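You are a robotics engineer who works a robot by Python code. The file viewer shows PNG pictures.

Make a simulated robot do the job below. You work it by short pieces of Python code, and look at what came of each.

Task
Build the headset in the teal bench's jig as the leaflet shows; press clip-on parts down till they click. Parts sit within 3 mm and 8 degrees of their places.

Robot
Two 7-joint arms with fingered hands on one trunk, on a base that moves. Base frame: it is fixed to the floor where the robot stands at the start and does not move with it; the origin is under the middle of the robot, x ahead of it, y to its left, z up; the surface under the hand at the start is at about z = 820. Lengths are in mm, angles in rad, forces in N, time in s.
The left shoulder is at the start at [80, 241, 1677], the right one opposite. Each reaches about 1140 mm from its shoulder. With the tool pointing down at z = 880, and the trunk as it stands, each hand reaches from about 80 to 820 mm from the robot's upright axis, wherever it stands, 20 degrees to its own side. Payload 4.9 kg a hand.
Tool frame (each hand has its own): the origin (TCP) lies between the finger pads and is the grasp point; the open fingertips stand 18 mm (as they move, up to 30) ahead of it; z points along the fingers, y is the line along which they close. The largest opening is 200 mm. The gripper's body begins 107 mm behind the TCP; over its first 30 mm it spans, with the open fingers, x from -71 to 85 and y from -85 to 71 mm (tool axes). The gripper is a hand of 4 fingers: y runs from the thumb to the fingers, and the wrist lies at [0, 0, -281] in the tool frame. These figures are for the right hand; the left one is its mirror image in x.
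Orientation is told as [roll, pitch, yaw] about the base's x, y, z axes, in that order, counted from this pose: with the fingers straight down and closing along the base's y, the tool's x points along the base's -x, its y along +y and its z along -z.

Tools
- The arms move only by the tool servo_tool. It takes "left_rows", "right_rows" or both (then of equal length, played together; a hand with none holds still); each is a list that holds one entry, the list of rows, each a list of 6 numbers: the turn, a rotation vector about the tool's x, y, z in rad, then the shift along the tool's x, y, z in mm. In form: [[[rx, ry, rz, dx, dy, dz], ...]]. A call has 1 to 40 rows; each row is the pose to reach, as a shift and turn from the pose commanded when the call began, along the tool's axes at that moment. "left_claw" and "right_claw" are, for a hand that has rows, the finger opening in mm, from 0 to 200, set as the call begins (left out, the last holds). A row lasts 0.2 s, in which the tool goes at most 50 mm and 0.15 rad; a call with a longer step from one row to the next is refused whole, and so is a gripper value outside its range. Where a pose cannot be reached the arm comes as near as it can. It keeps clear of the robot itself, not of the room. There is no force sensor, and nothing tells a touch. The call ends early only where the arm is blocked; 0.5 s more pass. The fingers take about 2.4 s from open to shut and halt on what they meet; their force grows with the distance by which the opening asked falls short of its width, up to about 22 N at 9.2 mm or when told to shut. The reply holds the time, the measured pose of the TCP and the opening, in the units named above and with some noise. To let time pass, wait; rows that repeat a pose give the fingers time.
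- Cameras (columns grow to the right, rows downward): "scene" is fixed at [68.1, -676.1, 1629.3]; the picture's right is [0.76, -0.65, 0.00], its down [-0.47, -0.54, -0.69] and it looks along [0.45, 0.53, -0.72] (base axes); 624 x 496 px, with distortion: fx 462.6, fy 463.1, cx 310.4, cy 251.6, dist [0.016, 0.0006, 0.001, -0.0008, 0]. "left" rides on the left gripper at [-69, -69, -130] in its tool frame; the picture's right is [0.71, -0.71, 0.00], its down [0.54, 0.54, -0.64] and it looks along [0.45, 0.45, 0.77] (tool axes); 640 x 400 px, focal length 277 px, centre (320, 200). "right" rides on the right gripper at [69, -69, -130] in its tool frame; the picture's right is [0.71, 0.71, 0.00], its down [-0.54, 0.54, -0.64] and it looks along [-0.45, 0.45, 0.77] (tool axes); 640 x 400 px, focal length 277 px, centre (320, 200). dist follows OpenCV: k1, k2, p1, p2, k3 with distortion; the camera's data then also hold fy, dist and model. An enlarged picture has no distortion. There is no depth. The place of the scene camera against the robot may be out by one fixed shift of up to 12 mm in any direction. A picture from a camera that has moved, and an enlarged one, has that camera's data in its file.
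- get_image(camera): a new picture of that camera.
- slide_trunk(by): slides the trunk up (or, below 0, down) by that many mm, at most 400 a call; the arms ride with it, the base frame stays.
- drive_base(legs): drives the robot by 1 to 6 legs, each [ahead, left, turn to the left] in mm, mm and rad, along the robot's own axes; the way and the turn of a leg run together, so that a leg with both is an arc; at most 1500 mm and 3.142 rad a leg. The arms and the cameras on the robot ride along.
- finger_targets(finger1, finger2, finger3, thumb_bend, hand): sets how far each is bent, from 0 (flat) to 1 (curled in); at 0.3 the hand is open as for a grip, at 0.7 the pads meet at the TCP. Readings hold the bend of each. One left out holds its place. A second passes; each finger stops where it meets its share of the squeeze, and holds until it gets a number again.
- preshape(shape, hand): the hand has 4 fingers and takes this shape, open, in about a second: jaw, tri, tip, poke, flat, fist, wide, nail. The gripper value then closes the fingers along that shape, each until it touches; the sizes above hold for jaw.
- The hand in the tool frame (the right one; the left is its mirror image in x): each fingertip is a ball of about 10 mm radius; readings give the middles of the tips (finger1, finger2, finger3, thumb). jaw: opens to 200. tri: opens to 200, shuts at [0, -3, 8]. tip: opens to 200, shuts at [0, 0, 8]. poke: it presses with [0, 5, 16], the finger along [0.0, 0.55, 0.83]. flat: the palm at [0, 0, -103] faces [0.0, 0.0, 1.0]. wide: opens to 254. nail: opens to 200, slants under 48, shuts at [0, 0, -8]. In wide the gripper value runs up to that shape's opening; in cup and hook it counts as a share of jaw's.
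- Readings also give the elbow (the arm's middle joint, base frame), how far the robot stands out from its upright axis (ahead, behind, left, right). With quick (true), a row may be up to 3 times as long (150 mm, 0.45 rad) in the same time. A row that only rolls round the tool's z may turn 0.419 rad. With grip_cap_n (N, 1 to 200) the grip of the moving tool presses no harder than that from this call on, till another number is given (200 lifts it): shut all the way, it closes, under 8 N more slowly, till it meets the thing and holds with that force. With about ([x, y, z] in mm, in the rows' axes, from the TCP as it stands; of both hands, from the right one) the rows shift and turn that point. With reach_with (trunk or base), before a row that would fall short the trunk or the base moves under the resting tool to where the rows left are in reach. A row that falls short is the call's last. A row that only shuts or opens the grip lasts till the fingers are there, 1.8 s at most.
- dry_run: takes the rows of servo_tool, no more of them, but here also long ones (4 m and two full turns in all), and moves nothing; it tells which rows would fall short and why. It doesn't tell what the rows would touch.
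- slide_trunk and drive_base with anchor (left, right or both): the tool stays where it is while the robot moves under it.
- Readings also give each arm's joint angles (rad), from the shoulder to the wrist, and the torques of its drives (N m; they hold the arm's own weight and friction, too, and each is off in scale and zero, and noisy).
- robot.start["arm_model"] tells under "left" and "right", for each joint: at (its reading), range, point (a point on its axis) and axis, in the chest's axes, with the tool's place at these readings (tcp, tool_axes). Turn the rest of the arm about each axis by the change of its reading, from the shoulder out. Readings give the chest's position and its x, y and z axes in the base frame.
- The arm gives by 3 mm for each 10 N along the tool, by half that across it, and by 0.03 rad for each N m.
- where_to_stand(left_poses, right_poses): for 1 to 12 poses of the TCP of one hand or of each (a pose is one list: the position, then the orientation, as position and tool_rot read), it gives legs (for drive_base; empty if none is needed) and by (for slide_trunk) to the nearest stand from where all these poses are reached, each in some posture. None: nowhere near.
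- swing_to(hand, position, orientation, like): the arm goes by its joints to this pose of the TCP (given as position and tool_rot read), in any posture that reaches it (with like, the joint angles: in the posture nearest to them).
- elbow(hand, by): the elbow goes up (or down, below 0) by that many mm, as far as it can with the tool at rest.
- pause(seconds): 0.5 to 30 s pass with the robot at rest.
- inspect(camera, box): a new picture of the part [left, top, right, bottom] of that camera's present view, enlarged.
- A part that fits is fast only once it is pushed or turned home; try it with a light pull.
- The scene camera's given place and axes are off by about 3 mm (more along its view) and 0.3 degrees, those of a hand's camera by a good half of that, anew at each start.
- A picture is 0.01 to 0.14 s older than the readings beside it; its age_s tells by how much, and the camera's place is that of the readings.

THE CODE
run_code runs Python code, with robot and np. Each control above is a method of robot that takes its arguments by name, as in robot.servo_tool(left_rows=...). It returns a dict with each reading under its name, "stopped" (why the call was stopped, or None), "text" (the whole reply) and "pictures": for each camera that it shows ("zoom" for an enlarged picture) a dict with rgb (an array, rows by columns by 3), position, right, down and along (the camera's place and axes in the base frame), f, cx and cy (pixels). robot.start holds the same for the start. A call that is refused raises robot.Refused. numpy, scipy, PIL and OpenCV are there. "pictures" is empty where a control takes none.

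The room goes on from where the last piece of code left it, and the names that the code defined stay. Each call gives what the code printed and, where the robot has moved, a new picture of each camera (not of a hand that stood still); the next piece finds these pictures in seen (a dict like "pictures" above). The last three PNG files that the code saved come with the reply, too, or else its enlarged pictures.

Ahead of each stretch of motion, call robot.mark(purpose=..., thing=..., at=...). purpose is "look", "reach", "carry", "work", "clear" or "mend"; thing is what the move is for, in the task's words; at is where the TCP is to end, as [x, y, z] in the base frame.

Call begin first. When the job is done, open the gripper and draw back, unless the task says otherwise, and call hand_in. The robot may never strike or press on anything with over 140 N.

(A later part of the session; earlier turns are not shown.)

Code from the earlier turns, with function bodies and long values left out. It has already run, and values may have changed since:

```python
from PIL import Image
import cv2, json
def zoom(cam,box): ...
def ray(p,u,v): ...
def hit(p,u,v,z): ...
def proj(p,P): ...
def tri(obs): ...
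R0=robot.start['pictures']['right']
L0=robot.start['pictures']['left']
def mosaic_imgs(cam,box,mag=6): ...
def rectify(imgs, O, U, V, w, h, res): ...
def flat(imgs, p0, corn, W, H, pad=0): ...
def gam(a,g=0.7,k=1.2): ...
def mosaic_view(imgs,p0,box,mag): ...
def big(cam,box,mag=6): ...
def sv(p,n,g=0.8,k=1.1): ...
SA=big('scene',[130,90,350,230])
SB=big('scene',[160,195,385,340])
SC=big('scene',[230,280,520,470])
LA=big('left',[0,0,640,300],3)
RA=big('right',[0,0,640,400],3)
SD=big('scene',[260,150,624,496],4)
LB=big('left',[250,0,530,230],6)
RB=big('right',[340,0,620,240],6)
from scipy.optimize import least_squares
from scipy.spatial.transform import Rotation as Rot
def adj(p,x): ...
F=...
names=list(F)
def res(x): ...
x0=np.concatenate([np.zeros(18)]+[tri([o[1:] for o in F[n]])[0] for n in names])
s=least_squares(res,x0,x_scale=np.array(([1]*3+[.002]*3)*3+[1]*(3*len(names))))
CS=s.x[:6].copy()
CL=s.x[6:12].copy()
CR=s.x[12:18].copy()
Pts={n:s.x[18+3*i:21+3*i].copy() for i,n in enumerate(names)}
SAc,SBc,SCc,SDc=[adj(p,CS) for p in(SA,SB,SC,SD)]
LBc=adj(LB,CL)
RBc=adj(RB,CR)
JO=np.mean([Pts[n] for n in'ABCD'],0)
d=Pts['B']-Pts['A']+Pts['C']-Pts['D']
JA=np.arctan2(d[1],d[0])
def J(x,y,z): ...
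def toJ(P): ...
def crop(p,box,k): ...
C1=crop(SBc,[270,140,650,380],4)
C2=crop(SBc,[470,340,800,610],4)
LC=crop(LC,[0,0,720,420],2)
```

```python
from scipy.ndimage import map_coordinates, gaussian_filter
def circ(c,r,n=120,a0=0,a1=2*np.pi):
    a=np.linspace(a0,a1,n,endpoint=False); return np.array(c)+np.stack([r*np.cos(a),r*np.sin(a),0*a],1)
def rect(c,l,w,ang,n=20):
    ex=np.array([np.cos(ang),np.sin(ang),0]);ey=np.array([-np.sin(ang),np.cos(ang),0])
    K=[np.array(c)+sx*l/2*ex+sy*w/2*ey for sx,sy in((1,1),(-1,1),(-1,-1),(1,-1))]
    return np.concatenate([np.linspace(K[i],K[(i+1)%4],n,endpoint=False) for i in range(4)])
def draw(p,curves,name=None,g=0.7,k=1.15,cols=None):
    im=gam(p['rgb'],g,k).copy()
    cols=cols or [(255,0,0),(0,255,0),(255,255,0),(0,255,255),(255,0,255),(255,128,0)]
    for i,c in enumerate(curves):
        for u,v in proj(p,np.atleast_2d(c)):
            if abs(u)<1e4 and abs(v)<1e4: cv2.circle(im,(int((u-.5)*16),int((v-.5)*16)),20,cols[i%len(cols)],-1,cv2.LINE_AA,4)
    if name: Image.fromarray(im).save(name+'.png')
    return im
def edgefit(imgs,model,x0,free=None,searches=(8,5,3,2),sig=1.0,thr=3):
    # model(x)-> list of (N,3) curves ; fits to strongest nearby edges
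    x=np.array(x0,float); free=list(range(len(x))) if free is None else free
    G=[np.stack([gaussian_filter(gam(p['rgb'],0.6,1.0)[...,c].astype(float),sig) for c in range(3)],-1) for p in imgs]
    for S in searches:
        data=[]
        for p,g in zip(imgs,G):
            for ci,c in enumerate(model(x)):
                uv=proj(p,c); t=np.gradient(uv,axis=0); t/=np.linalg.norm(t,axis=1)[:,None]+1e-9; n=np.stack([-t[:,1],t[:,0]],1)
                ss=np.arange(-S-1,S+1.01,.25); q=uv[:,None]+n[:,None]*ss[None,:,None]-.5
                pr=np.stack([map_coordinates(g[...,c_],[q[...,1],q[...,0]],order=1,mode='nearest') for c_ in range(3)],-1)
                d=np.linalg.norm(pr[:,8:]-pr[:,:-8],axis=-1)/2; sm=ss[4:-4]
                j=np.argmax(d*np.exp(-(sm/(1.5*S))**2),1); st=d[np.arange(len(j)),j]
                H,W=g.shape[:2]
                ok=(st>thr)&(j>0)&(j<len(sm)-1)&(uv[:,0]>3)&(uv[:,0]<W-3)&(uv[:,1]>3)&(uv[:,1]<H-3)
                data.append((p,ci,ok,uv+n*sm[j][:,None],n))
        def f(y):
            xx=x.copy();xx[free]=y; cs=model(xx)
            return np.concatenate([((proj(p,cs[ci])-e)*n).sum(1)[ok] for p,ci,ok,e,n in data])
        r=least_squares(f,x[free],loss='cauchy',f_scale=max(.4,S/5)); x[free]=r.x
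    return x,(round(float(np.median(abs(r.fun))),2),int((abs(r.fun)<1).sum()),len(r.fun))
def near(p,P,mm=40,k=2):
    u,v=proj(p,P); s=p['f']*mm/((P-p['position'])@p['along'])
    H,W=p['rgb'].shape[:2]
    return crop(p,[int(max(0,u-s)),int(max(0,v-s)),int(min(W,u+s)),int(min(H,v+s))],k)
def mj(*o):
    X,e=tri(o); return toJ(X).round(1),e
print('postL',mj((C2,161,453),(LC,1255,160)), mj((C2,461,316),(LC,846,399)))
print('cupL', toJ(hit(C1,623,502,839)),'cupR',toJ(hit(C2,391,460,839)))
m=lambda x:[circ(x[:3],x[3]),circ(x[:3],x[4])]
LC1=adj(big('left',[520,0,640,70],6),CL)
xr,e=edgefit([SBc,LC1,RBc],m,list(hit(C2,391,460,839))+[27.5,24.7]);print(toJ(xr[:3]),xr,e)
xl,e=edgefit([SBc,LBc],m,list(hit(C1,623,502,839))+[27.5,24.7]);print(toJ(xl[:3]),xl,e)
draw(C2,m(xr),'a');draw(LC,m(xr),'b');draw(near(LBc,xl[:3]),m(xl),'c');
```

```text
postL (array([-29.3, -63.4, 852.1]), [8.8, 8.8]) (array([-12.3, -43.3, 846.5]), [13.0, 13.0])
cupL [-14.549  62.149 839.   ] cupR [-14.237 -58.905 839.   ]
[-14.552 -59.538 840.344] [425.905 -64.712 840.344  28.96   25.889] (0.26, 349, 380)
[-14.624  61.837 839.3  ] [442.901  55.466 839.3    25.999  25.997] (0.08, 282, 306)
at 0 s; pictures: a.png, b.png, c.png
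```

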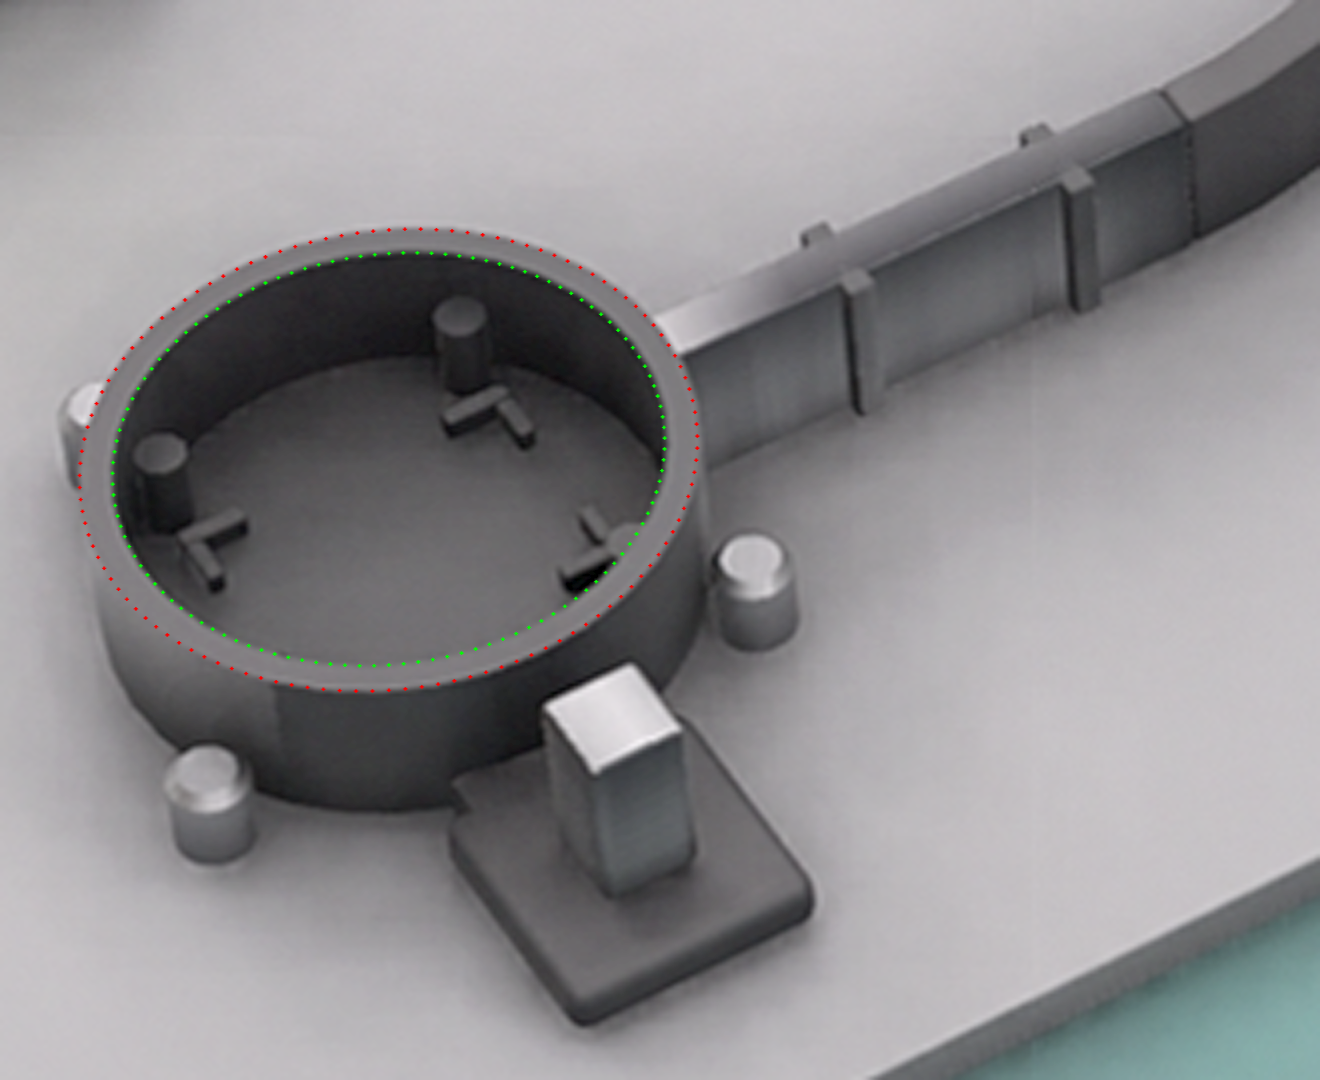

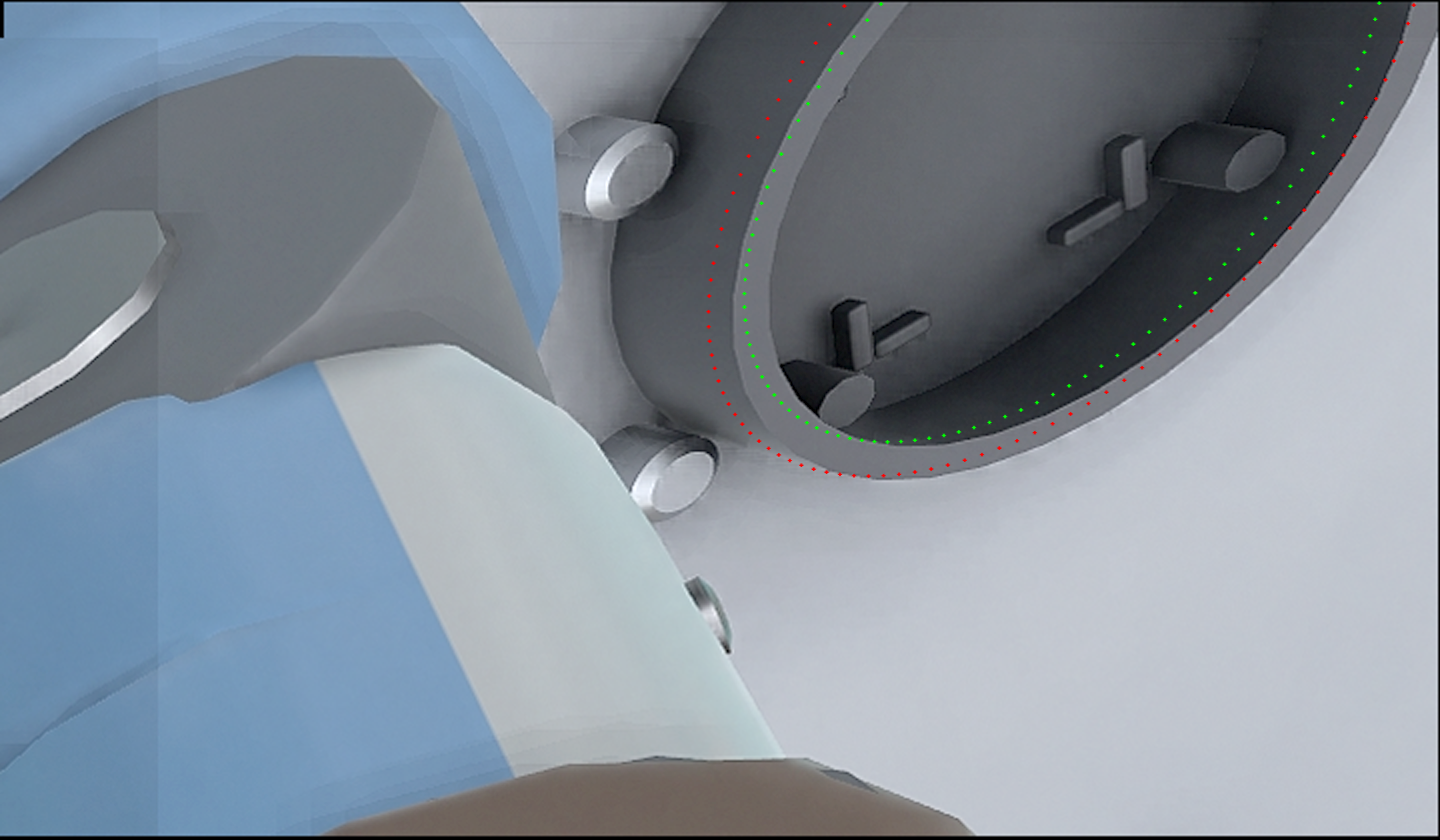

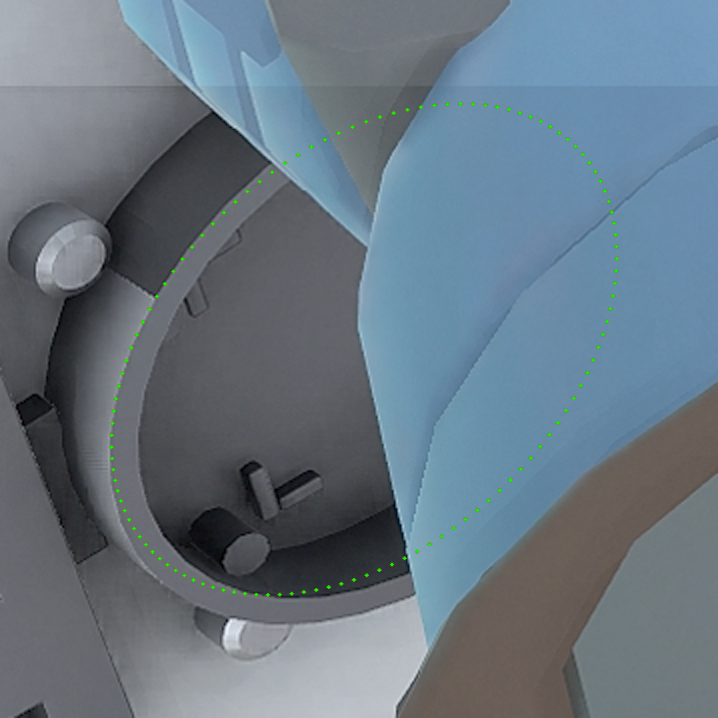

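```python
xr,e=edgefit([SBc,LC1,RBc],m,list(hit(C2,391,460,842))+[28.9,25.9],searches=(4,3,2));print(toJ(xr[:3]),xr,e)
xl,e=edgefit([SBc,LBc],m,list(hit(C1,623,502,842))+[28.9,25.9],searches=(4,3,2));print(toJ(xl[:3]),xl,e)
print('post',mj((C2,161,453),(LC,846,399)))
print('L corner',mj((C2,184,537),(LC,860,362)))
print('peg',mj((C2,207,767),(LC,1,1))[1])
def hj(p,u,v,z): return toJ(hit(p,u,v,z)).round(1)
def height(p,top,bot,zb):
    B=hit(p,*bot,zb); o,d=ray(p,*top); t=((B-o)[:2]@d[:2])/(d[:2]@d[:2]); return (o+t*d)[2]
# plate height
print('band top/bottom',mj((C2,1190,127),(RBc,692,760)),mj((C2,1197,238),(RBc,668,722)))
print('band top/bottom',mj((C1,1388,208),(RBc,822,1030)),mj((C1,1400,326),(RBc,793,1000)))
zp=821.6
print('post top',height(C2,(598,770),(613,893),zp+4))
for z in (824,826):
  print(z,[hj(C2,*q,z) for q in [(184,537),(241,513),(216,572),(503,391),(447,415),(527,427),(590,511),(566,570)]])
print([hj(C2,*q,837.6) for q in [(855,277),(817,228),(1077,178),(1037,130),(1190,127),(1163,92)]])
print([hj(C1,*q,837.6) for q in [(1070,348),(1032,303),(1280,261),(1243,215),(1388,208),(1364,181)]])
print([hj(C1,*q,834.9) for q in [(160,362),(240,327),(275,376),(196,410)]])
```

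```text
[-15.175 -60.801 841.98 ] [425.11  -65.875 841.98   29.189  26.128] (0.27, 406, 452)
[-15.462  59.865 841.411] [441.794  53.632 841.411  29.148  26.064] (0.26, 322, 342)
post (array([-31.1, -43.6, 835.8]), [0.0, 0.0])
L corner (array([-32.1, -48.8, 829.4]), [0.1, 0.1])
peg [19.3, 19.3]
band top/bottom (array([ 71.5, -59.6, 838.2]), [2.0, 2.0]) (array([ 70.6, -63.7, 824.3]), [0.1, 0.1])
band top/bottom (array([ 70.1,  57.3, 840.9]), [0.5, 0.5]) (array([ 71.2,  59.2, 821.1]), [0.2, 0.2])
post top 843.3230103334208
824 [array([-30.4, -44.4, 824. ]), array([-24.4, -44.7, 824. ]), array([-29.8, -50. , 824. ]), array([  4.1, -44.4, 824. ]), array([ -1.9, -44.2, 824. ]), array([  3.8, -49.8, 824. ]), array([  3.8, -62.5, 824. ]), array([ -1.7, -67.8, 824. ])]
826 [array([-31. , -46.1, 826. ]), array([-25. , -46.3, 826. ]), array([-30.4, -51.7, 826. ]), array([  3.4, -46.1, 826. ]), array([ -2.6, -45.9, 826. ]), array([  3.1, -51.4, 826. ]), array([  3.1, -64.1, 826. ]), array([ -2.4, -69.4, 826. ])]
[array([ 34.6, -61.1, 837.6]), array([ 34.7, -53.6, 837.6]), array([ 59. , -61.5, 837.6]), array([ 59. , -53.9, 837.6]), array([ 71.7, -61.6, 837.6]), array([ 71.8, -56.1, 837.6])]
[array([ 34.1,  59. , 837.6]), array([ 34. ,  67.1, 837.6]), array([ 58.3,  58.8, 837.6]), array([ 58.4,  67. , 837.6]), array([ 71.5,  59.8, 837.6]), array([ 71.3,  64.7, 837.6])]
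[array([-44. , 110.4, 834.9]), array([-35. , 110.7, 834.9]), array([-35. , 102.1, 834.9]), array([-43.9, 101.9, 834.9])]
at 0 s; pictures: none, as the robot has not moved
```

```python
ZT=815.5
parts={'bat':(SBc,1112,572),'brd':(SAc,370,636),'yel':(SAc,338,418),'grn':(SAc,736,260),'gry':(SBc,1228,748),'blu':(SAc,330,725),'red':(SAc,917,140),'pad':(SAc,195,490),
'dr1':(SAc,538,692),'dr2':(SAc,560,212),'gr1':(SAc,916,610),'gr2':(SCc,1353,588),'cu1':(SAc,643,522),'cu2':(SCc,1521,317),'ba1':(SCc,705,445),'ba2':(SCc,691,950),'pnk':(SCc,362,722),'hub':(SCc,449,300),'mic':(SCc,109,382)}
PP={k:hit(*v,ZT+8) for k,v in parts.items()}
for k in PP: print(k,PP[k].round(0))
def tile(ims,n=3,s=480):
    ims=[cv2.resize(a,(s,s),interpolation=cv2.INTER_CUBIC) for a in ims]
    while len(ims)%n: ims.append(np.zeros((s,s,3),np.uint8))
    return np.concatenate([np.concatenate(ims[i:i+n],1) for i in range(0,len(ims),n)],0)
def view(p,P,mm=25,s=480):
    # exact square resample round P; returns camera dict
    u,v=proj(p,P); h=p['f']*mm/((np.array(P)-p['position'])@p['along']); k=s/(2*h)
    g=(np.arange(s)+.5)/k
    mx,my=np.meshgrid(u-h+g-.5,v-h+g-.5)
    q=dict(p); q['rgb']=cv2.remap(p['rgb'],mx.astype(np.float32),my.astype(np.float32),cv2.INTER_CUBIC)
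    q['f']=p['f']*k;q['cx']=(p['cx']-(u-h))*k;q['cy']=(p['cy']-(v-h))*k; return q
V={}
for k in parts: V[k]=view(parts[k][0],PP[k],25 if k in('bat','brd','yel','grn','gry','blu','red','hub','mic','pnk','dr1','dr2') else 38)
sv(tile([V[k]['rgb'] for k in('bat','brd','yel','grn','gry','blu','red','pad','hub')]),'a',0.7,1.1)
sv(tile([V[k]['rgb'] for k in('dr1','gr1','gr2','cu1','cu2','ba1','ba2','pnk','mic')]),'b',0.7,1.1)
LD=adj(big('left',[0,0,110,66],6),CL)
W={k:view(p,PP[k],mm) for k,p,mm in(('bat',RBc,25),('brd',LBc,25),('yel',LBc,25),('gry',RBc,25),('blu',LBc,25),('red',LD,30),('pad',LBc,38),('dr1',LBc,25),('cu1',LBc,38))}
sv(tile([W[k]['rgb'] for k in W]),'c',0.7,1.1)
```

```text
bat [ 551. -231.  824.]
brd [464. 279. 824.]
yel [539. 437. 824.]
grn [772. 425. 824.]
gry [ 527. -314.  824.]
blu [419. 238. 824.]
red [921. 459. 824.]
pad [457. 430. 824.]
dr1 [500. 197. 824.]
dr2 [728. 526. 824.]
gr1 [662. 132. 824.]
gr2 [ 562. -522.  824.]
cu1 [605. 268. 824.]
cu2 [ 688. -497.  824.]
ba1 [ 443. -350.  824.]
ba2 [ 324. -468.  824.]
pnk [ 296. -352.  824.]
hub [ 416. -252.  824.]
mic [ 308. -202.  824.]
at 0 s; pictures: a.png, b.png, c.png
```

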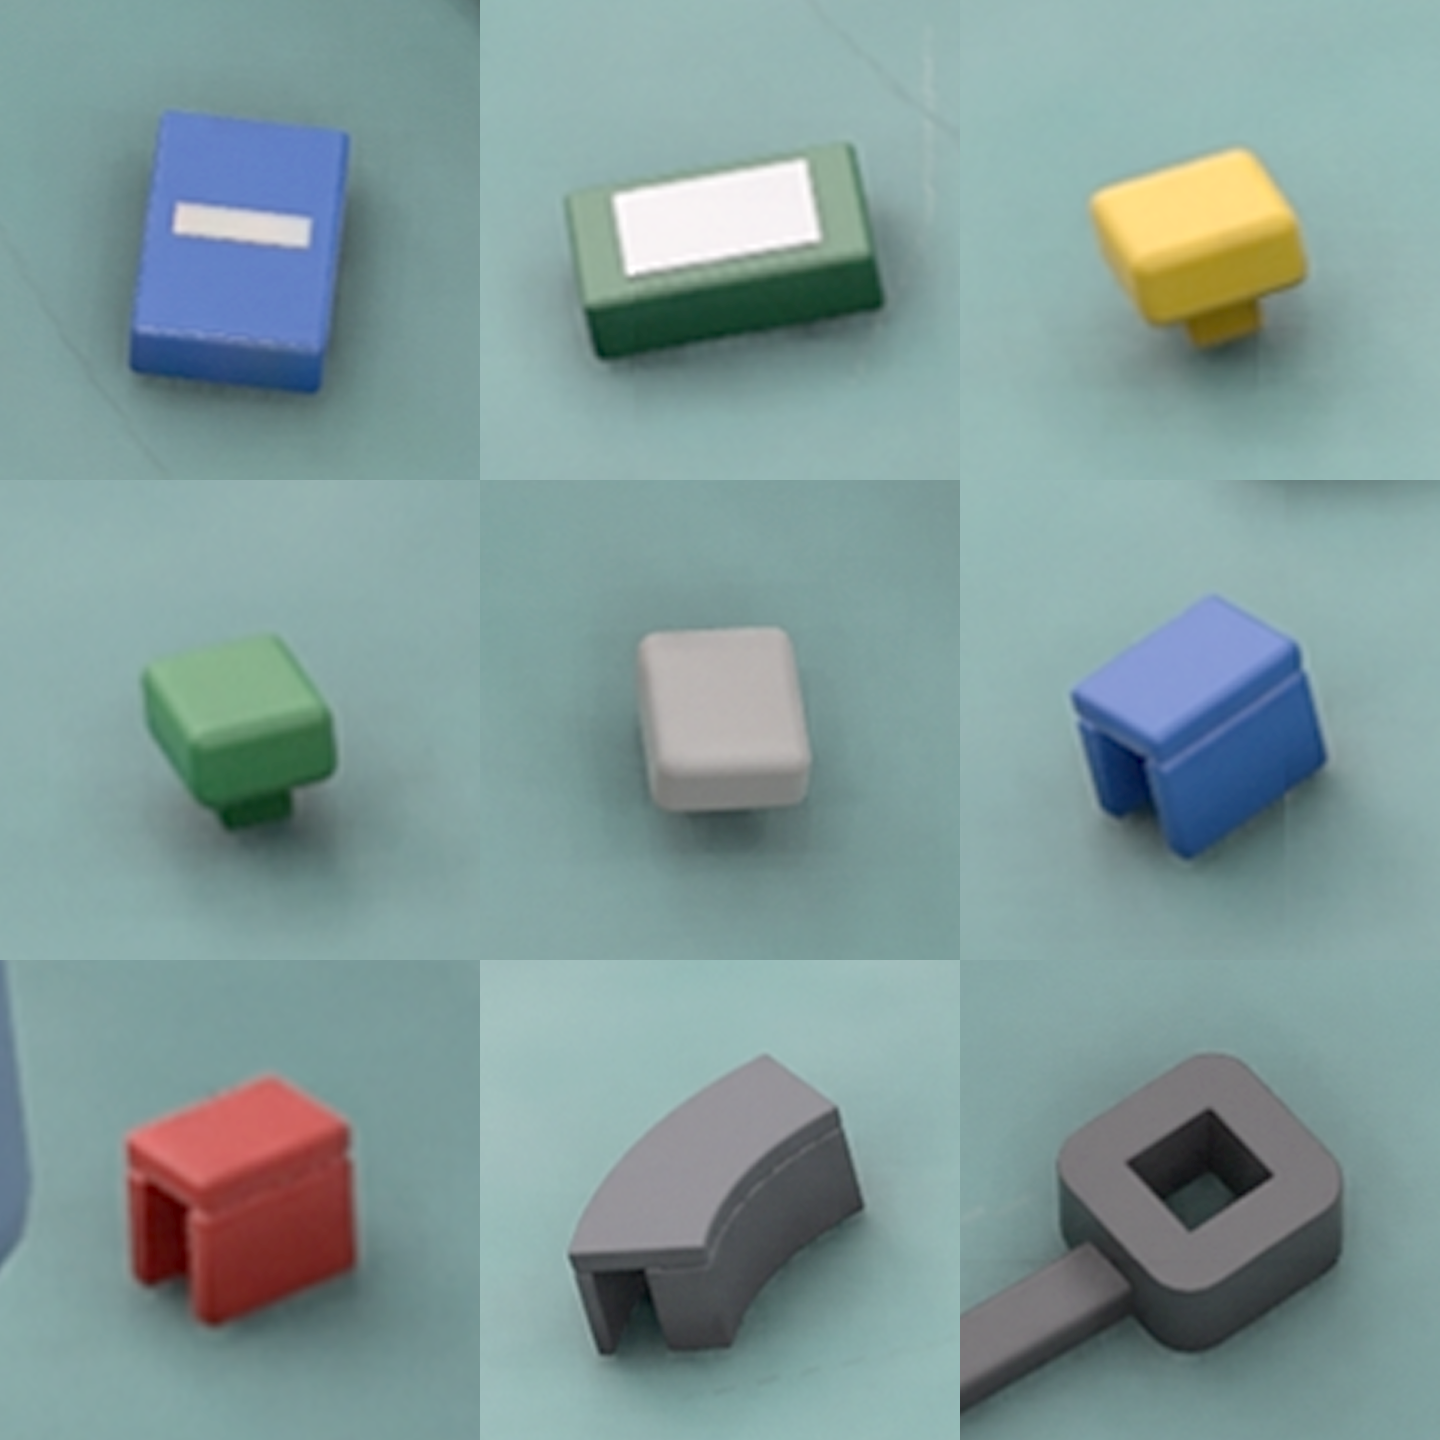

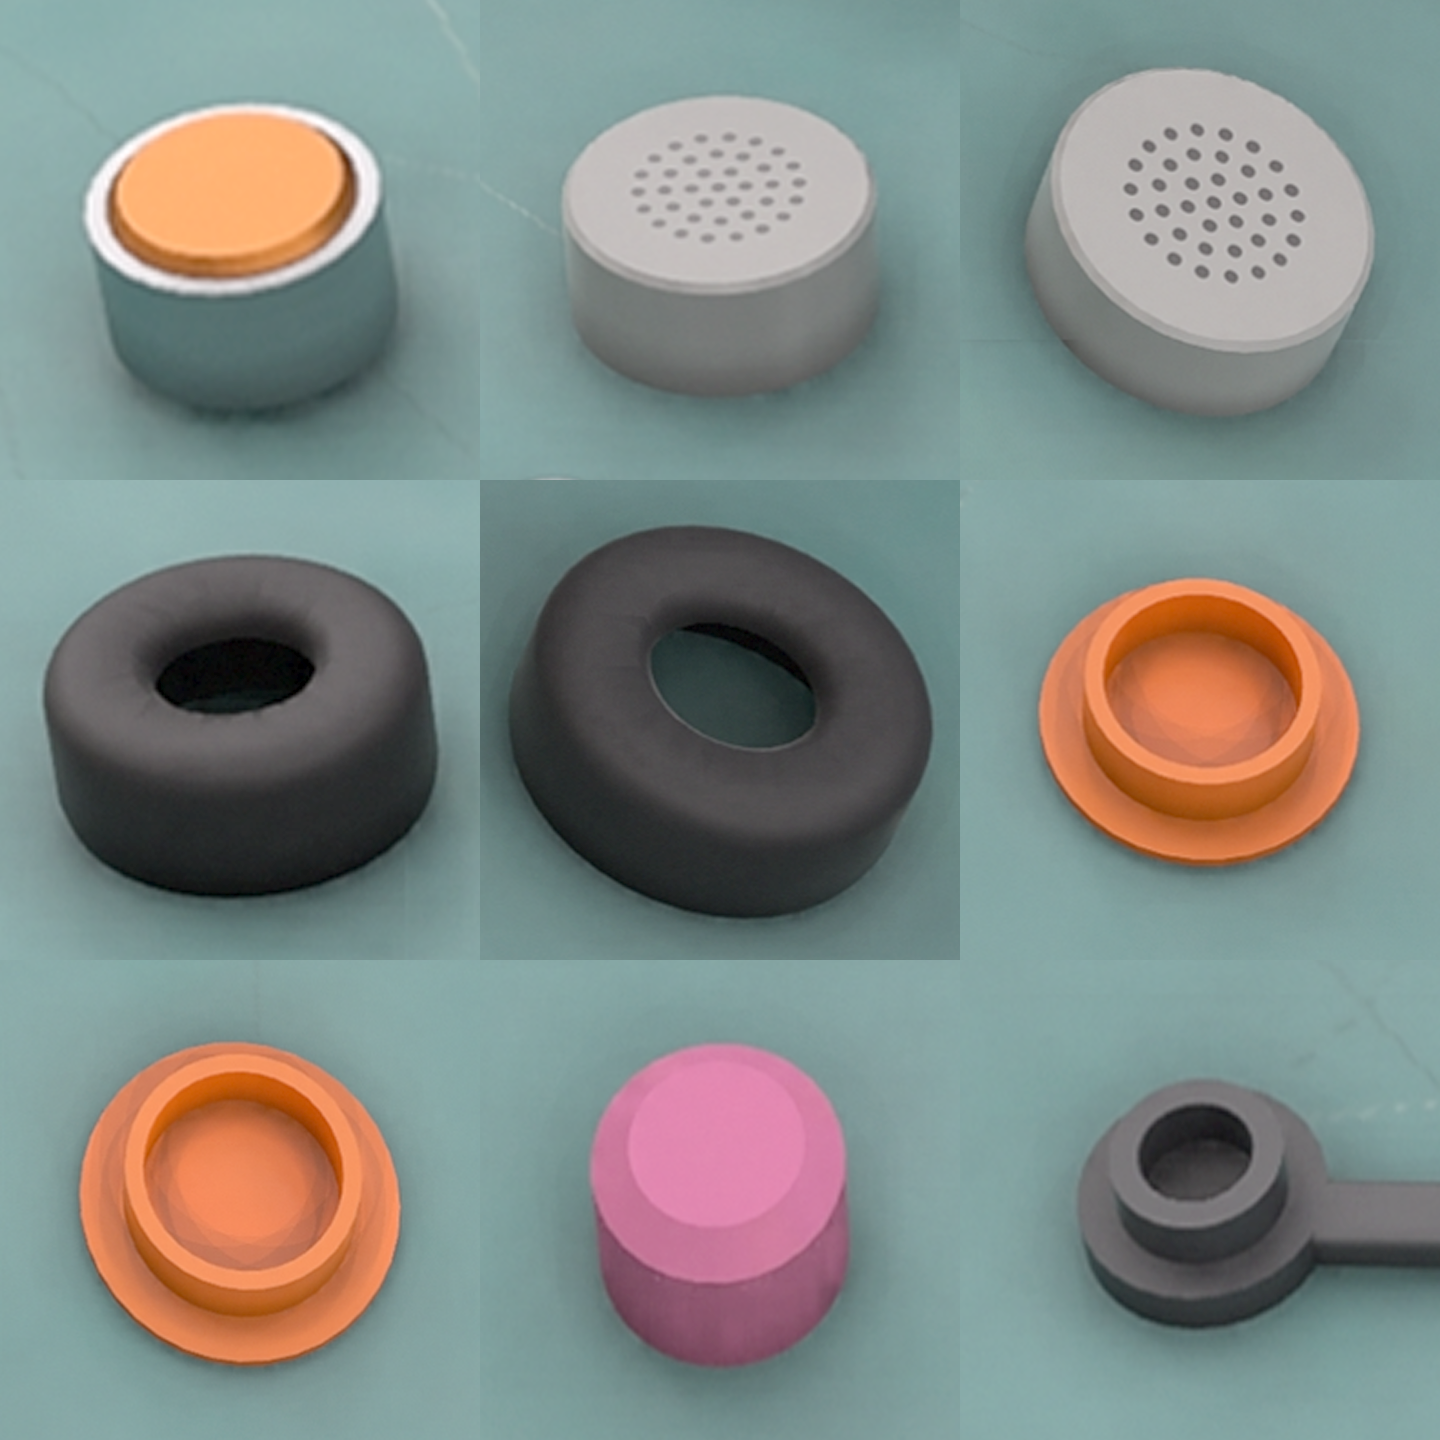

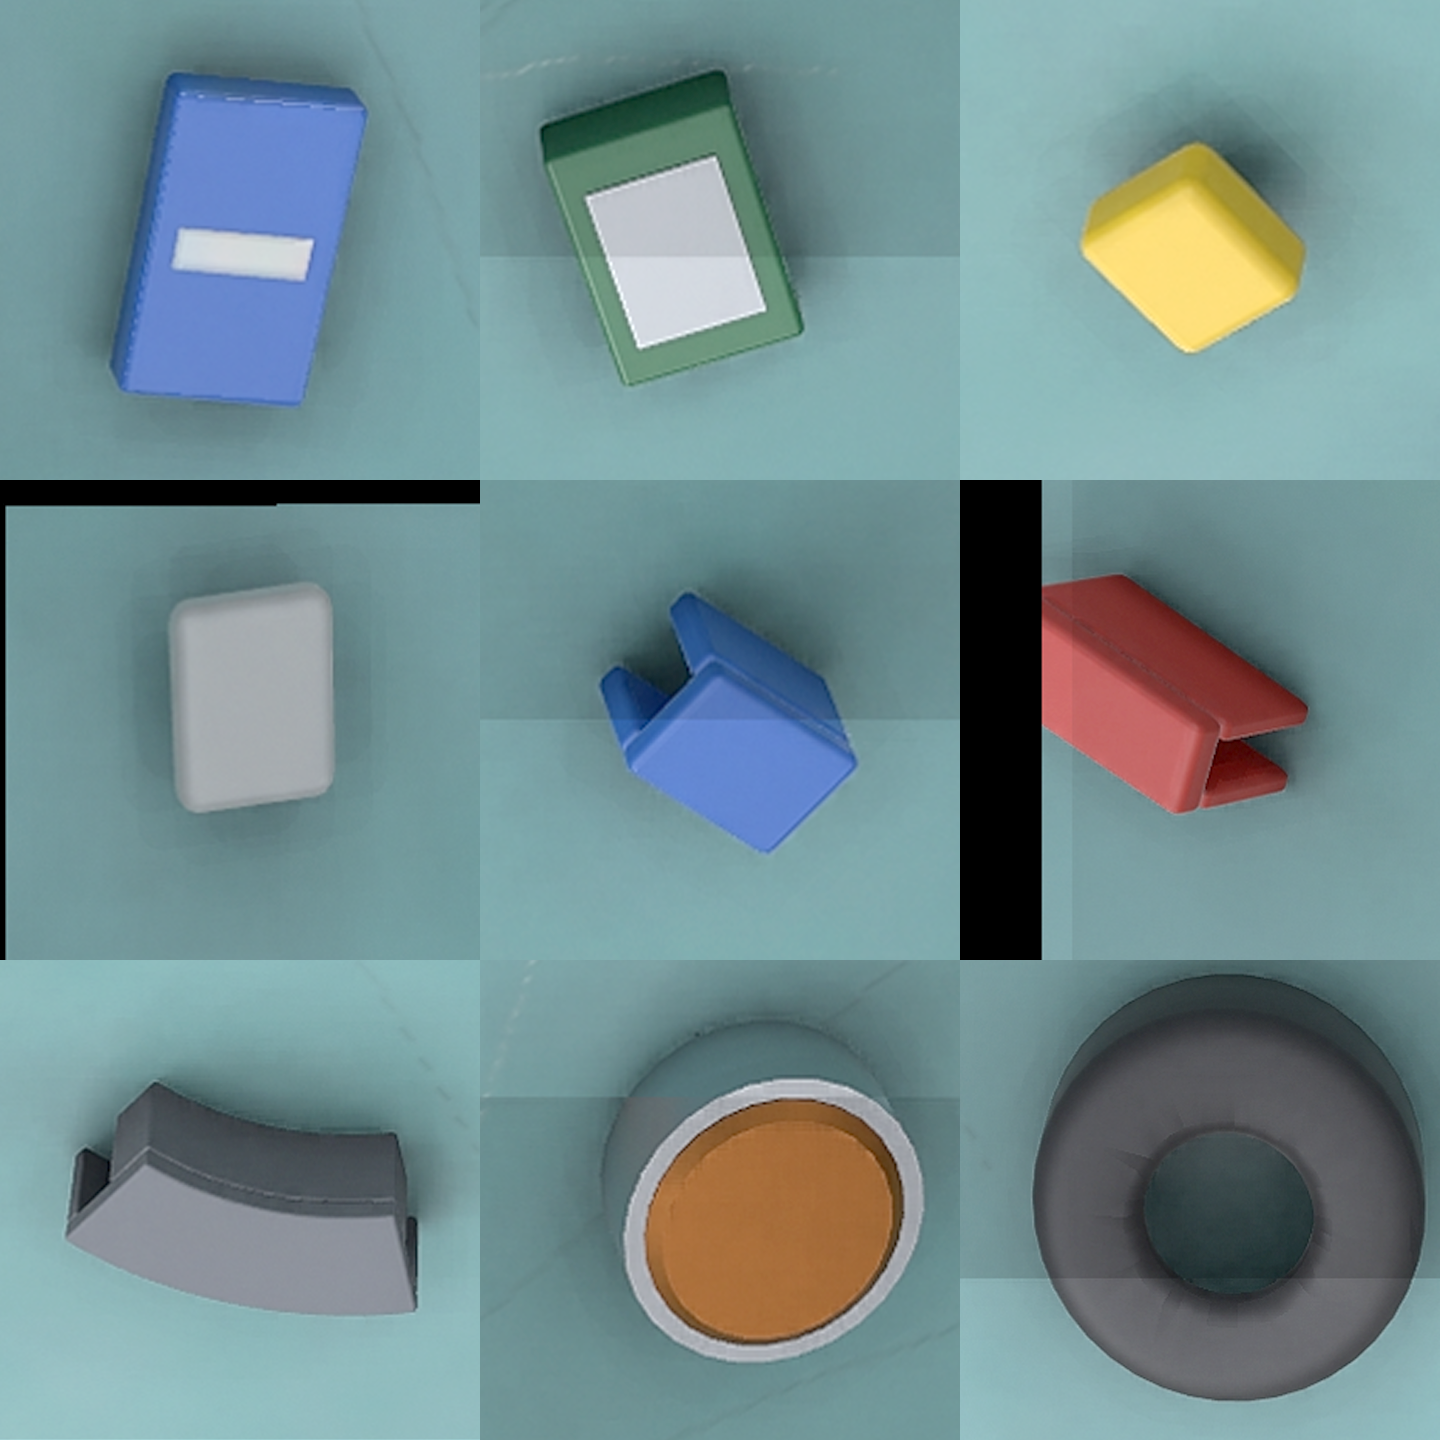

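```python
def quad(p,pts,z):
    Q=np.array([hit(p,u,v,z) for u,v in pts]); e1=(Q[1]-Q[0]+Q[2]-Q[3])/2; e2=(Q[3]-Q[0]+Q[2]-Q[1])/2
    return Q.mean(0).round(1),round(np.linalg.norm(e1),1),round(np.degrees(np.arctan2(e1[1],e1[0])),1),round(np.linalg.norm(e2),1),round(np.degrees(np.arctan2(e2[1],e2[0])),1)
print('bat',quad(V['bat'],[(163,111),(351,131),(323,343),(131,325)],824),quad(W['bat'],[(178,96),(367,108),(301,405),(122,390)],824),height(V['bat'],(323,343),(320,395),ZT)-ZT)
print('brd',quad(V['brd'],[(86,193),(373,142),(394,252),(105,304)],823),quad(W['brd'],[(69,166),(248,108),(324,333),(146,386)],823),height(V['brd'],(105,304),(120,361),ZT)-ZT)
print('yel',quad(V['yel'],[(127,190),(287,143),(340,215),(178,265)],829),quad(W['yel'],[(231,175),(345,286),(230,357),(117,246)],829),height(V['yel'],(178,265),(190,327),ZT+7)-ZT-7)
print('gry',quad(V['gry'],[(157,150),(308,144),(328,275),(172,285)],831),quad(W['gry'],[(170,125),(333,105),(335,312),(178,335)],831))
print('grn',quad(V['grn'],[(137,187),(275,148),(334,228),(193,268)],829))
print('blu',quad(V['blu'],[(109,212),(252,112),(343,160),(198,258)],834),quad(W['blu'],[(235,185),(380,283),(287,376),(147,283)],834),height(V['blu'],(198,258),(226,381),ZT)-ZT)
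print('red',quad(V['red'],[(125,176),(271,111),(353,160),(203,226)],834),height(V['red'],(203,226),(211,369),ZT)-ZT)
print('pad',[tri([(V['pad'],*a),(W['pad'],*b)]) for a,b in[((89,293),(416,351)),((226,286),(394,256)),((358,147),(147,202)),((286,92),(66,278))]],height(V['pad'],(226,286),(250,386),ZT)-ZT)
print('hub',quad(V['hub'],[(166,202),(250,147),(313,215),(230,272)],827),height(V['hub'],(225,332),(228,392),ZT)-ZT)
def cyl(k,p,top,bot,sel=None):
    pass
def circ3(p,pts,z):
    Q=np.array([hit(p,u,v,z) for u,v in pts])[:,:2]
    s=np.linalg.lstsq(np.c_[2*Q,np.ones(len(Q))],(Q**2).sum(1),rcond=None)[0]
    return np.array([s[0],s[1],z]).round(1),round(2*np.sqrt(s[2]+s[0]**2+s[1]**2),1)
print('dr1',height(V['dr1'],(235,295),(250,413),ZT)-ZT,circ3(V['dr1'],[(83,212),(240,102),(383,185),(225,295)],832))
print('gr2',height(V['gr2'],(262,350),(240,414),ZT)-ZT,height(V['gr1'],(235,294),(242,395),ZT)-ZT,circ3(V['gr1'],[(82,203),(245,96),(398,188),(235,294)],836))
print('ba1',height(V['ba1'],(240,303),(242,339),ZT+2.5)-ZT,circ3(V['ba1'],[(80,225),(400,250),(245,381)],818),circ3(V['ba1'],[(123,195),(240,98),(361,205),(240,303)],827),circ3(V['ba1'],[(143,195),(240,114),(342,205),(240,287)],827))
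print('pnk',height(V['pnk'],(238,323),(240,406),ZT)-ZT,circ3(V['pnk'],[(110,208),(366,205),(238,323)],836))
print('mic',circ3(V['mic'],[(178,196),(235,144),(293,190),(235,241)],828),circ3(V['mic'],[(149,196),(238,119),(324,190),(235,266)],828),circ3(V['mic'],[(118,245),(235,337),(352,270)],821.5),height(V['mic'],(235,337),(238,368),ZT)-ZT,height(V['mic'],(235,266),(238,301),ZT+5)-ZT)
print('cu1',circ3(W['cu1'],[(268,172),(184,255),(268,333),(354,252)],840),circ3(V['cu1'],[(60,320),(240,416),(437,275)],ZT))
```

```text
bat (array([ 552.5, -229.7,  824. ]), np.float64(19.8), np.float64(-48.3), np.float64(28.9), np.float64(-140.0)) (array([ 552.1, -229.7,  824. ]), np.float64(19.4), np.float64(131.1), np.float64(29.2), np.float64(40.6)) 8.612503382304453
brd (array([465.4, 282.6, 823. ]), np.float64(29.8), np.float64(-24.5), np.float64(18.9), np.float64(-114.4)) (array([465.6, 283.4, 823. ]), np.float64(19.3), np.float64(-114.4), np.float64(29.1), np.float64(155.5)) 7.669449849092416
yel (array([538.8, 435.9, 829. ]), np.float64(17.4), np.float64(-11.2), np.float64(15.3), np.float64(-99.9)) (array([539.8, 436.5, 829. ]), np.float64(17.6), np.float64(169.2), np.float64(16.0), np.float64(80.6)) 7.629136775435654
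gry (array([ 525.6, -315.4,  831. ]), np.float64(16.0), np.float64(-37.3), np.float64(16.8), np.float64(-129.2)) (array([ 525.4, -315.8,  831. ]), np.float64(16.3), np.float64(141.6), np.float64(17.9), np.float64(51.9))
grn (array([770.3, 422.8, 829. ]), np.float64(15.7), np.float64(-12.3), np.float64(17.1), np.float64(-105.4))
blu (array([417.6, 234.3, 834. ]), np.float64(19.6), np.float64(11.6), np.float64(13.0), np.float64(-75.5)) (array([420.1, 236.5, 834. ]), np.float64(20.2), np.float64(-169.9), np.float64(13.6), np.float64(102.9)) 16.791140628151993
red (array([918.7, 455.5, 834. ]), np.float64(19.8), np.float64(1.0), np.float64(13.3), np.float64(-89.9)) 16.37074734298926
pad [(array([427.716, 419.99 , 833.845]), [0.5, 0.5]), (array([444.573, 407.612, 833.995]), [0.7, 0.7]), (array([478.366, 427.142, 833.3  ]), [0.3, 0.3]), (array([476.891, 447.786, 833.444]), [0.3, 0.3])] 19.088733926973532
hub (array([ 416.7, -250.7,  827. ]), np.float64(11.1), np.float64(-1.9), np.float64(10.9), np.float64(-92.9)) 11.075147184297634
dr1 15.89933000911094 (array([498.3, 193.7, 832. ]), np.float64(30.8))
gr2 19.671368570829827 20.265195292180238 (array([659.6, 128.7, 836. ]), np.float64(49.5))
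ba1 13.078395530526791 (array([ 445.4, -348. ,  818. ]), np.float64(51.0)) (array([ 446.4, -346.7,  827. ]), np.float64(37.5)) (array([ 446.4, -346.8,  827. ]), np.float64(31.5))
pnk 18.905354180372 (array([ 295.3, -353.2,  836. ]), np.float64(26.3))
mic (array([ 309.9, -199.8,  828. ]), np.float64(11.9)) (array([ 310. , -199.9,  828. ]), np.float64(18.0)) (array([ 309.6, -200.2,  821.5]), np.float64(25.8)) 5.8527800096076135 11.526689452912024
cu1 (array([604. , 261.8, 840. ]), np.float64(25.3)) (array([602.8, 264.4, 815.5]), np.float64(59.7))
at 0 s; pictures: none, as the robot has not moved
```

```python
SF=adj(big('scene',[0,60,624,496],3),CS)
top=rectify([SF],np.array([1050,750,ZT]),np.array([0,-1.,0]),np.array([-1.,0,0]),1600,950,1)
im=gam(top).copy()
for x in range(100,1100,100): cv2.line(im,(0,1050-x),(1600,1050-x),(255,255,0),1); cv2.putText(im,str(x),(2,1048-x),0,.5,(255,0,0),1)
for y in range(-800,800,100): cv2.line(im,(750-y,0),(750-y,950),(255,255,0),1); cv2.putText(im,str(y),(752-y,12),0,.5,(255,0,0),1)
Image.fromarray(im).save('a.png')
for i in range(3):
    r=robot.get_image(camera='left'); print(r['text'], r['pictures']['left']['position'], list(r.keys()))
print(robot.where_to_stand(left_poses=[[919,455,830,0,0,0],[440,50,840,0,0,0]]))
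```

```text
taken [ 689.8  144.4 1229.2] ['stopped', 'text', 'taken', 'pictures']
taken [ 689.8  144.4 1229.2] ['stopped', 'text', 'taken', 'pictures']
taken [ 689.8  144.4 1229.2] ['stopped', 'text', 'taken', 'pictures']
{'stopped': None, 'text': 'legs: [[300.0, 150.0, 0.0]]\nby: -200.0', 'legs': [[300.0, 150.0, 0.0]], 'by': -200.0, 'pictures': {}}
at 0 s; pictures: scene, a.png
```

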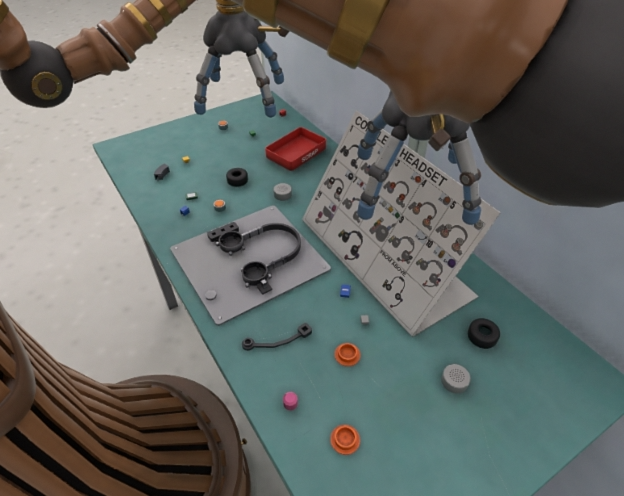

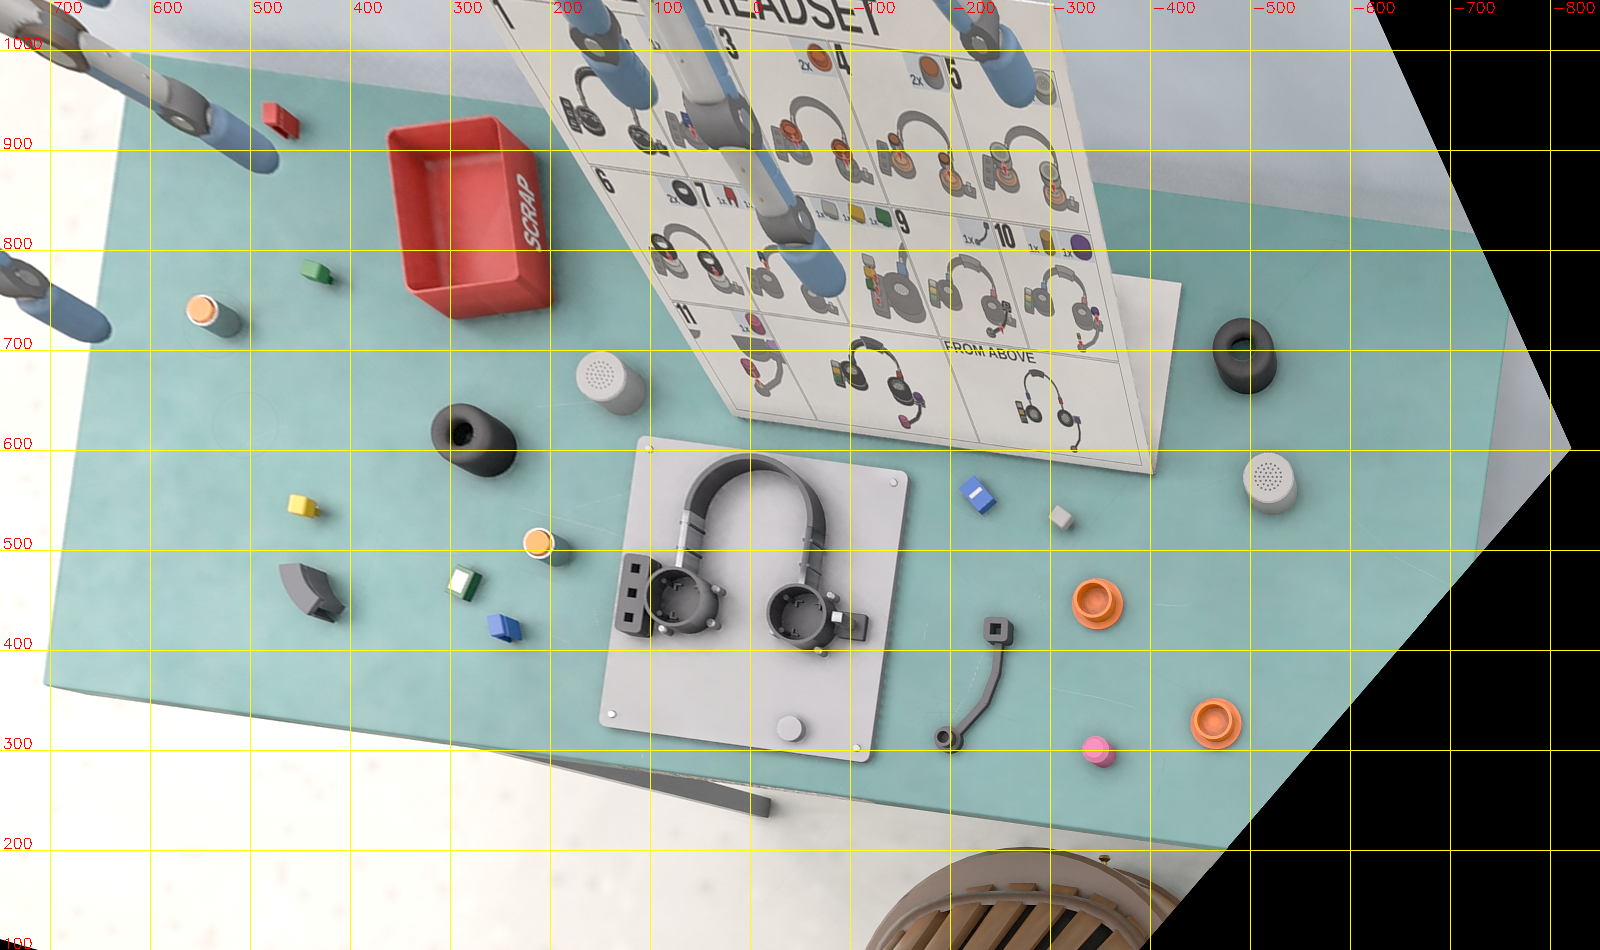

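```python
RD=np.diag([-1.,1,-1])
def RPY(r): return Rot.from_euler('xyz',r).as_matrix()@RD
def toRPY(R): return Rot.from_matrix(R@RD).as_euler('xyz')
def YAW(deg): return RPY([0,0,np.radians(deg)])
ST=dict(robot.start)
CMD={h:[np.array(ST[h+'_position'],float),RPY(ST[h+'_tool_rot'])] for h in('left','right')}
LOG=[]
def upd(r):
    for k,v in r.items():
        if k not in('pictures',): ST[k]=v
    LOG.append({k:v for k,v in r.items() if k not in('pictures','text')})
    return r
def meas(h): return np.array(ST[h+'_position'],float),RPY(ST[h+'_tool_rot'])
def path(h,way,step=40,rstep=0.13,ease=True):
    # way: list of (pos,R); returns absolute poses, corners rounded by even resampling
    P=[CMD[h][0]]+[np.array(w[0],float) for w in way]; R=[CMD[h][1]]+[w[1] for w in way]
    out=[]
    for i in range(len(way)):
        st=way[i][2] if len(way[i])>2 else step
        rv=Rot.from_matrix(R[i].T@R[i+1]).as_rotvec()
        n=max(1,int(np.ceil(max(np.linalg.norm(P[i+1]-P[i])/st,np.linalg.norm(rv)/rstep)-1e-6)))
        for k in range(1,n+1): out.append((P[i]+(P[i+1]-P[i])*k/n,R[i]@Rot.from_rotvec(rv*k/n).as_matrix()))
    return out
def rows(h,poses):
    p0,R0_=CMD[h]
    return [[[float(a) for a in list(Rot.from_matrix(R0_.T@R).as_rotvec())+list(R0_.T@(p-p0))] for p,R in poses]]
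def rep(h):
    p,R=meas(h); e=p-CMD[h][0]; er=Rot.from_matrix(R@CMD[h][1].T).as_rotvec()
    print(h,'t',ST['t'],'pos',p,'rot',np.degrees(ST[h+'_tool_rot']).round(2),'err',e.round(1),np.degrees(er).round(2),'w',ST[h+'_width'],'stop',ST['stopped'])
def play(poses,claw={},**kw):
    n=max(len(v) for v in poses.values()); a={}
    for h in poses:
        poses[h]=poses[h]+[poses[h][-1]]*(n-len(poses[h])); a[h+'_rows']=rows(h,poses[h])
        if claw.get(h) is not None: a[h+'_claw']=float(claw[h])
    r=upd(robot.servo_tool(**a,**kw))
    for h in poses: CMD[h]=[poses[h][-1][0].copy(),poses[h][-1][1].copy()]; rep(h)
    if r['stopped']: print(r['text'])
    return r
def go(h,way,claw=None,step=40,**kw): return play({h:path(h,way,step)},{h:claw},**kw)
def dry(h,way):
    r=robot.dry_run(**{h+'_rows':rows(h,path(h,way))}); print(r['text']); return r
def mark(p,t,at): robot.mark(purpose=p,thing=t,at=[float(a) for a in at])
dry('left',[([465.5,283,880],YAW(-24.5)),([465.5,283,825],YAW(-24.5)),([465.5,283,880],YAW(-24.5)),([425,-66,880],YAW(-8)),([425,-66,840],YAW(-8))])
dry('right',[([552,-230,880],YAW(40)),([552,-230,825],YAW(40)),([552,-230,880],YAW(40)),([442,53,880],YAW(-8)),([442,53,840],YAW(-8))])
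mark('reach','green board',[465.5,283,885])
r=upd(robot.preshape(shape='nail',hand='left')); print(r['text'])
r=go('left',[([465.5,283,885],YAW(-24.5))],claw=31); print(r['text'])
```

```text
every row is in reach
left fingertips at the last pose, as now bent (base frame): [[534.0, -80.0, 833.0], [440.0, 44.0, 832.0], [316.0, -49.0, 832.0], [410.0, -174.0, 833.0]]
every row is in reach
right fingertips at the last pose, as now bent (base frame): [[333.0, 69.0, 832.0], [456.0, 162.0, 832.0], [549.0, 39.0, 833.0], [426.0, -55.0, 833.0]]
t: 0.9
left_position: [620.2, 213.5, 1100.2]
left_tool_rot: [0.002, 0.001, -0.001]
left_width: 199.9
left_shape: nail
left_bend: [0.0, 0.3, 0.0, 0.3]
left_fingertips: [[-144.7, 0.1, -12.8], [0.0, 109.7, 7.3], [143.8, -0.2, -11.4], [-0.2, -109.4, 7.4]]
left_joint angles: [-0.007, 0.232, -0.049, 1.761, 0.01, -1.991, 1.628]
left_joint torques: [1.34, 21.66, 0.03, 15.65, 0.09, 0.1, -0.11]
left_elbow: [222.6, 237.5, 1251.7]
right_position: [597.8, -318.5, 1158.3]
right_tool_rot: [0.002, 0.003, -0.001]
right_width: 199.9
right_shape: jaw
right_bend: [0.3, 0.3, 0.3, 0.3]
right_fingertips: [[109.6, 0.2, 7.7], [0.6, 109.3, 8.2], [-109.9, -0.3, 8.4], [-0.3, -109.9, 8.4]]
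right_joint angles: [1.117, 1.236, -1.857, 1.895, 1.157, -1.422, -0.712]
right_joint torques: [-2.85, 27.69, 16.02, 7.25, 0.43, 0.07, -0.48]
right_elbow: [301.4, -600.1, 1520.7]
trunk travel left (down, up): [-695.0, 145.0]
robot x, y, heading: [-2.2, -1.6, 0.001]
stands out: [780.0, 300.0, 335.0, 687.0]
chest position: [6.3, -1.2, 1676.7]
chest axes: [[1.0, 0.0, -0.0039], [0.0, 1.0, 0.0013], [0.0039, -0.0013, 1.0]]
left t 3.5 pos [465.1 285.3 885.8] rot [  0.17   0.17 -24.12] err [-0.4  2.3  0.8] [0.23 0.09 0.38] w 46.3 stop None
t: 3.5
left_position: [465.1, 285.3, 885.8]
left_tool_rot: [0.003, 0.003, -0.421]
left_width: 46.3
left_shape: nail
left_bend: [0.0, 0.69, 0.0, 0.53]
left_fingertips: [[-144.0, 0.5, -12.1], [-0.2, 27.3, -8.5], [145.2, -0.1, -12.9], [-0.5, -35.7, -2.3]]
left_joint angles: [0.086, -0.15, 0.026, 1.672, 0.002, -1.518, 1.038]
left_joint torques: [1.37, 11.51, -0.21, 16.05, 0.06, 0.0, -0.07]
left_elbow: [54.2, 239.5, 1227.9]
right_position: [597.7, -318.5, 1158.4]
right_tool_rot: [0.002, 0.003, -0.001]
right_width: 199.9
right_shape: jaw
right_bend: [0.3, 0.3, 0.3, 0.3]
right_fingertips: [[109.6, 0.2, 7.7], [0.6, 109.3, 8.2], [-109.9, -0.3, 8.4], [-0.3, -109.9, 8.4]]
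right_joint angles: [1.115, 1.234, -1.855, 1.89, 1.159, -1.422, -0.714]
right_joint torques: [-2.8, 27.33, 15.61, 6.92, 0.57, 0.12, -0.51]
right_elbow: [301.6, -597.9, 1520.8]
left joints allow a turn about the tool's z of: [4.014, -1.92]
trunk travel left (down, up): [-695.0, 145.0]
robot x, y, heading: [-2.2, -1.6, 0.001]
stands out: [718.0, 300.0, 373.0, 686.0]
chest position: [5.6, -1.7, 1676.0]
chest axes: [[1.0, 0.0, -0.003], [0.0, 1.0, 0.0011], [0.003, -0.0011, 1.0]]
at 4 s; pictures: scene, left
```

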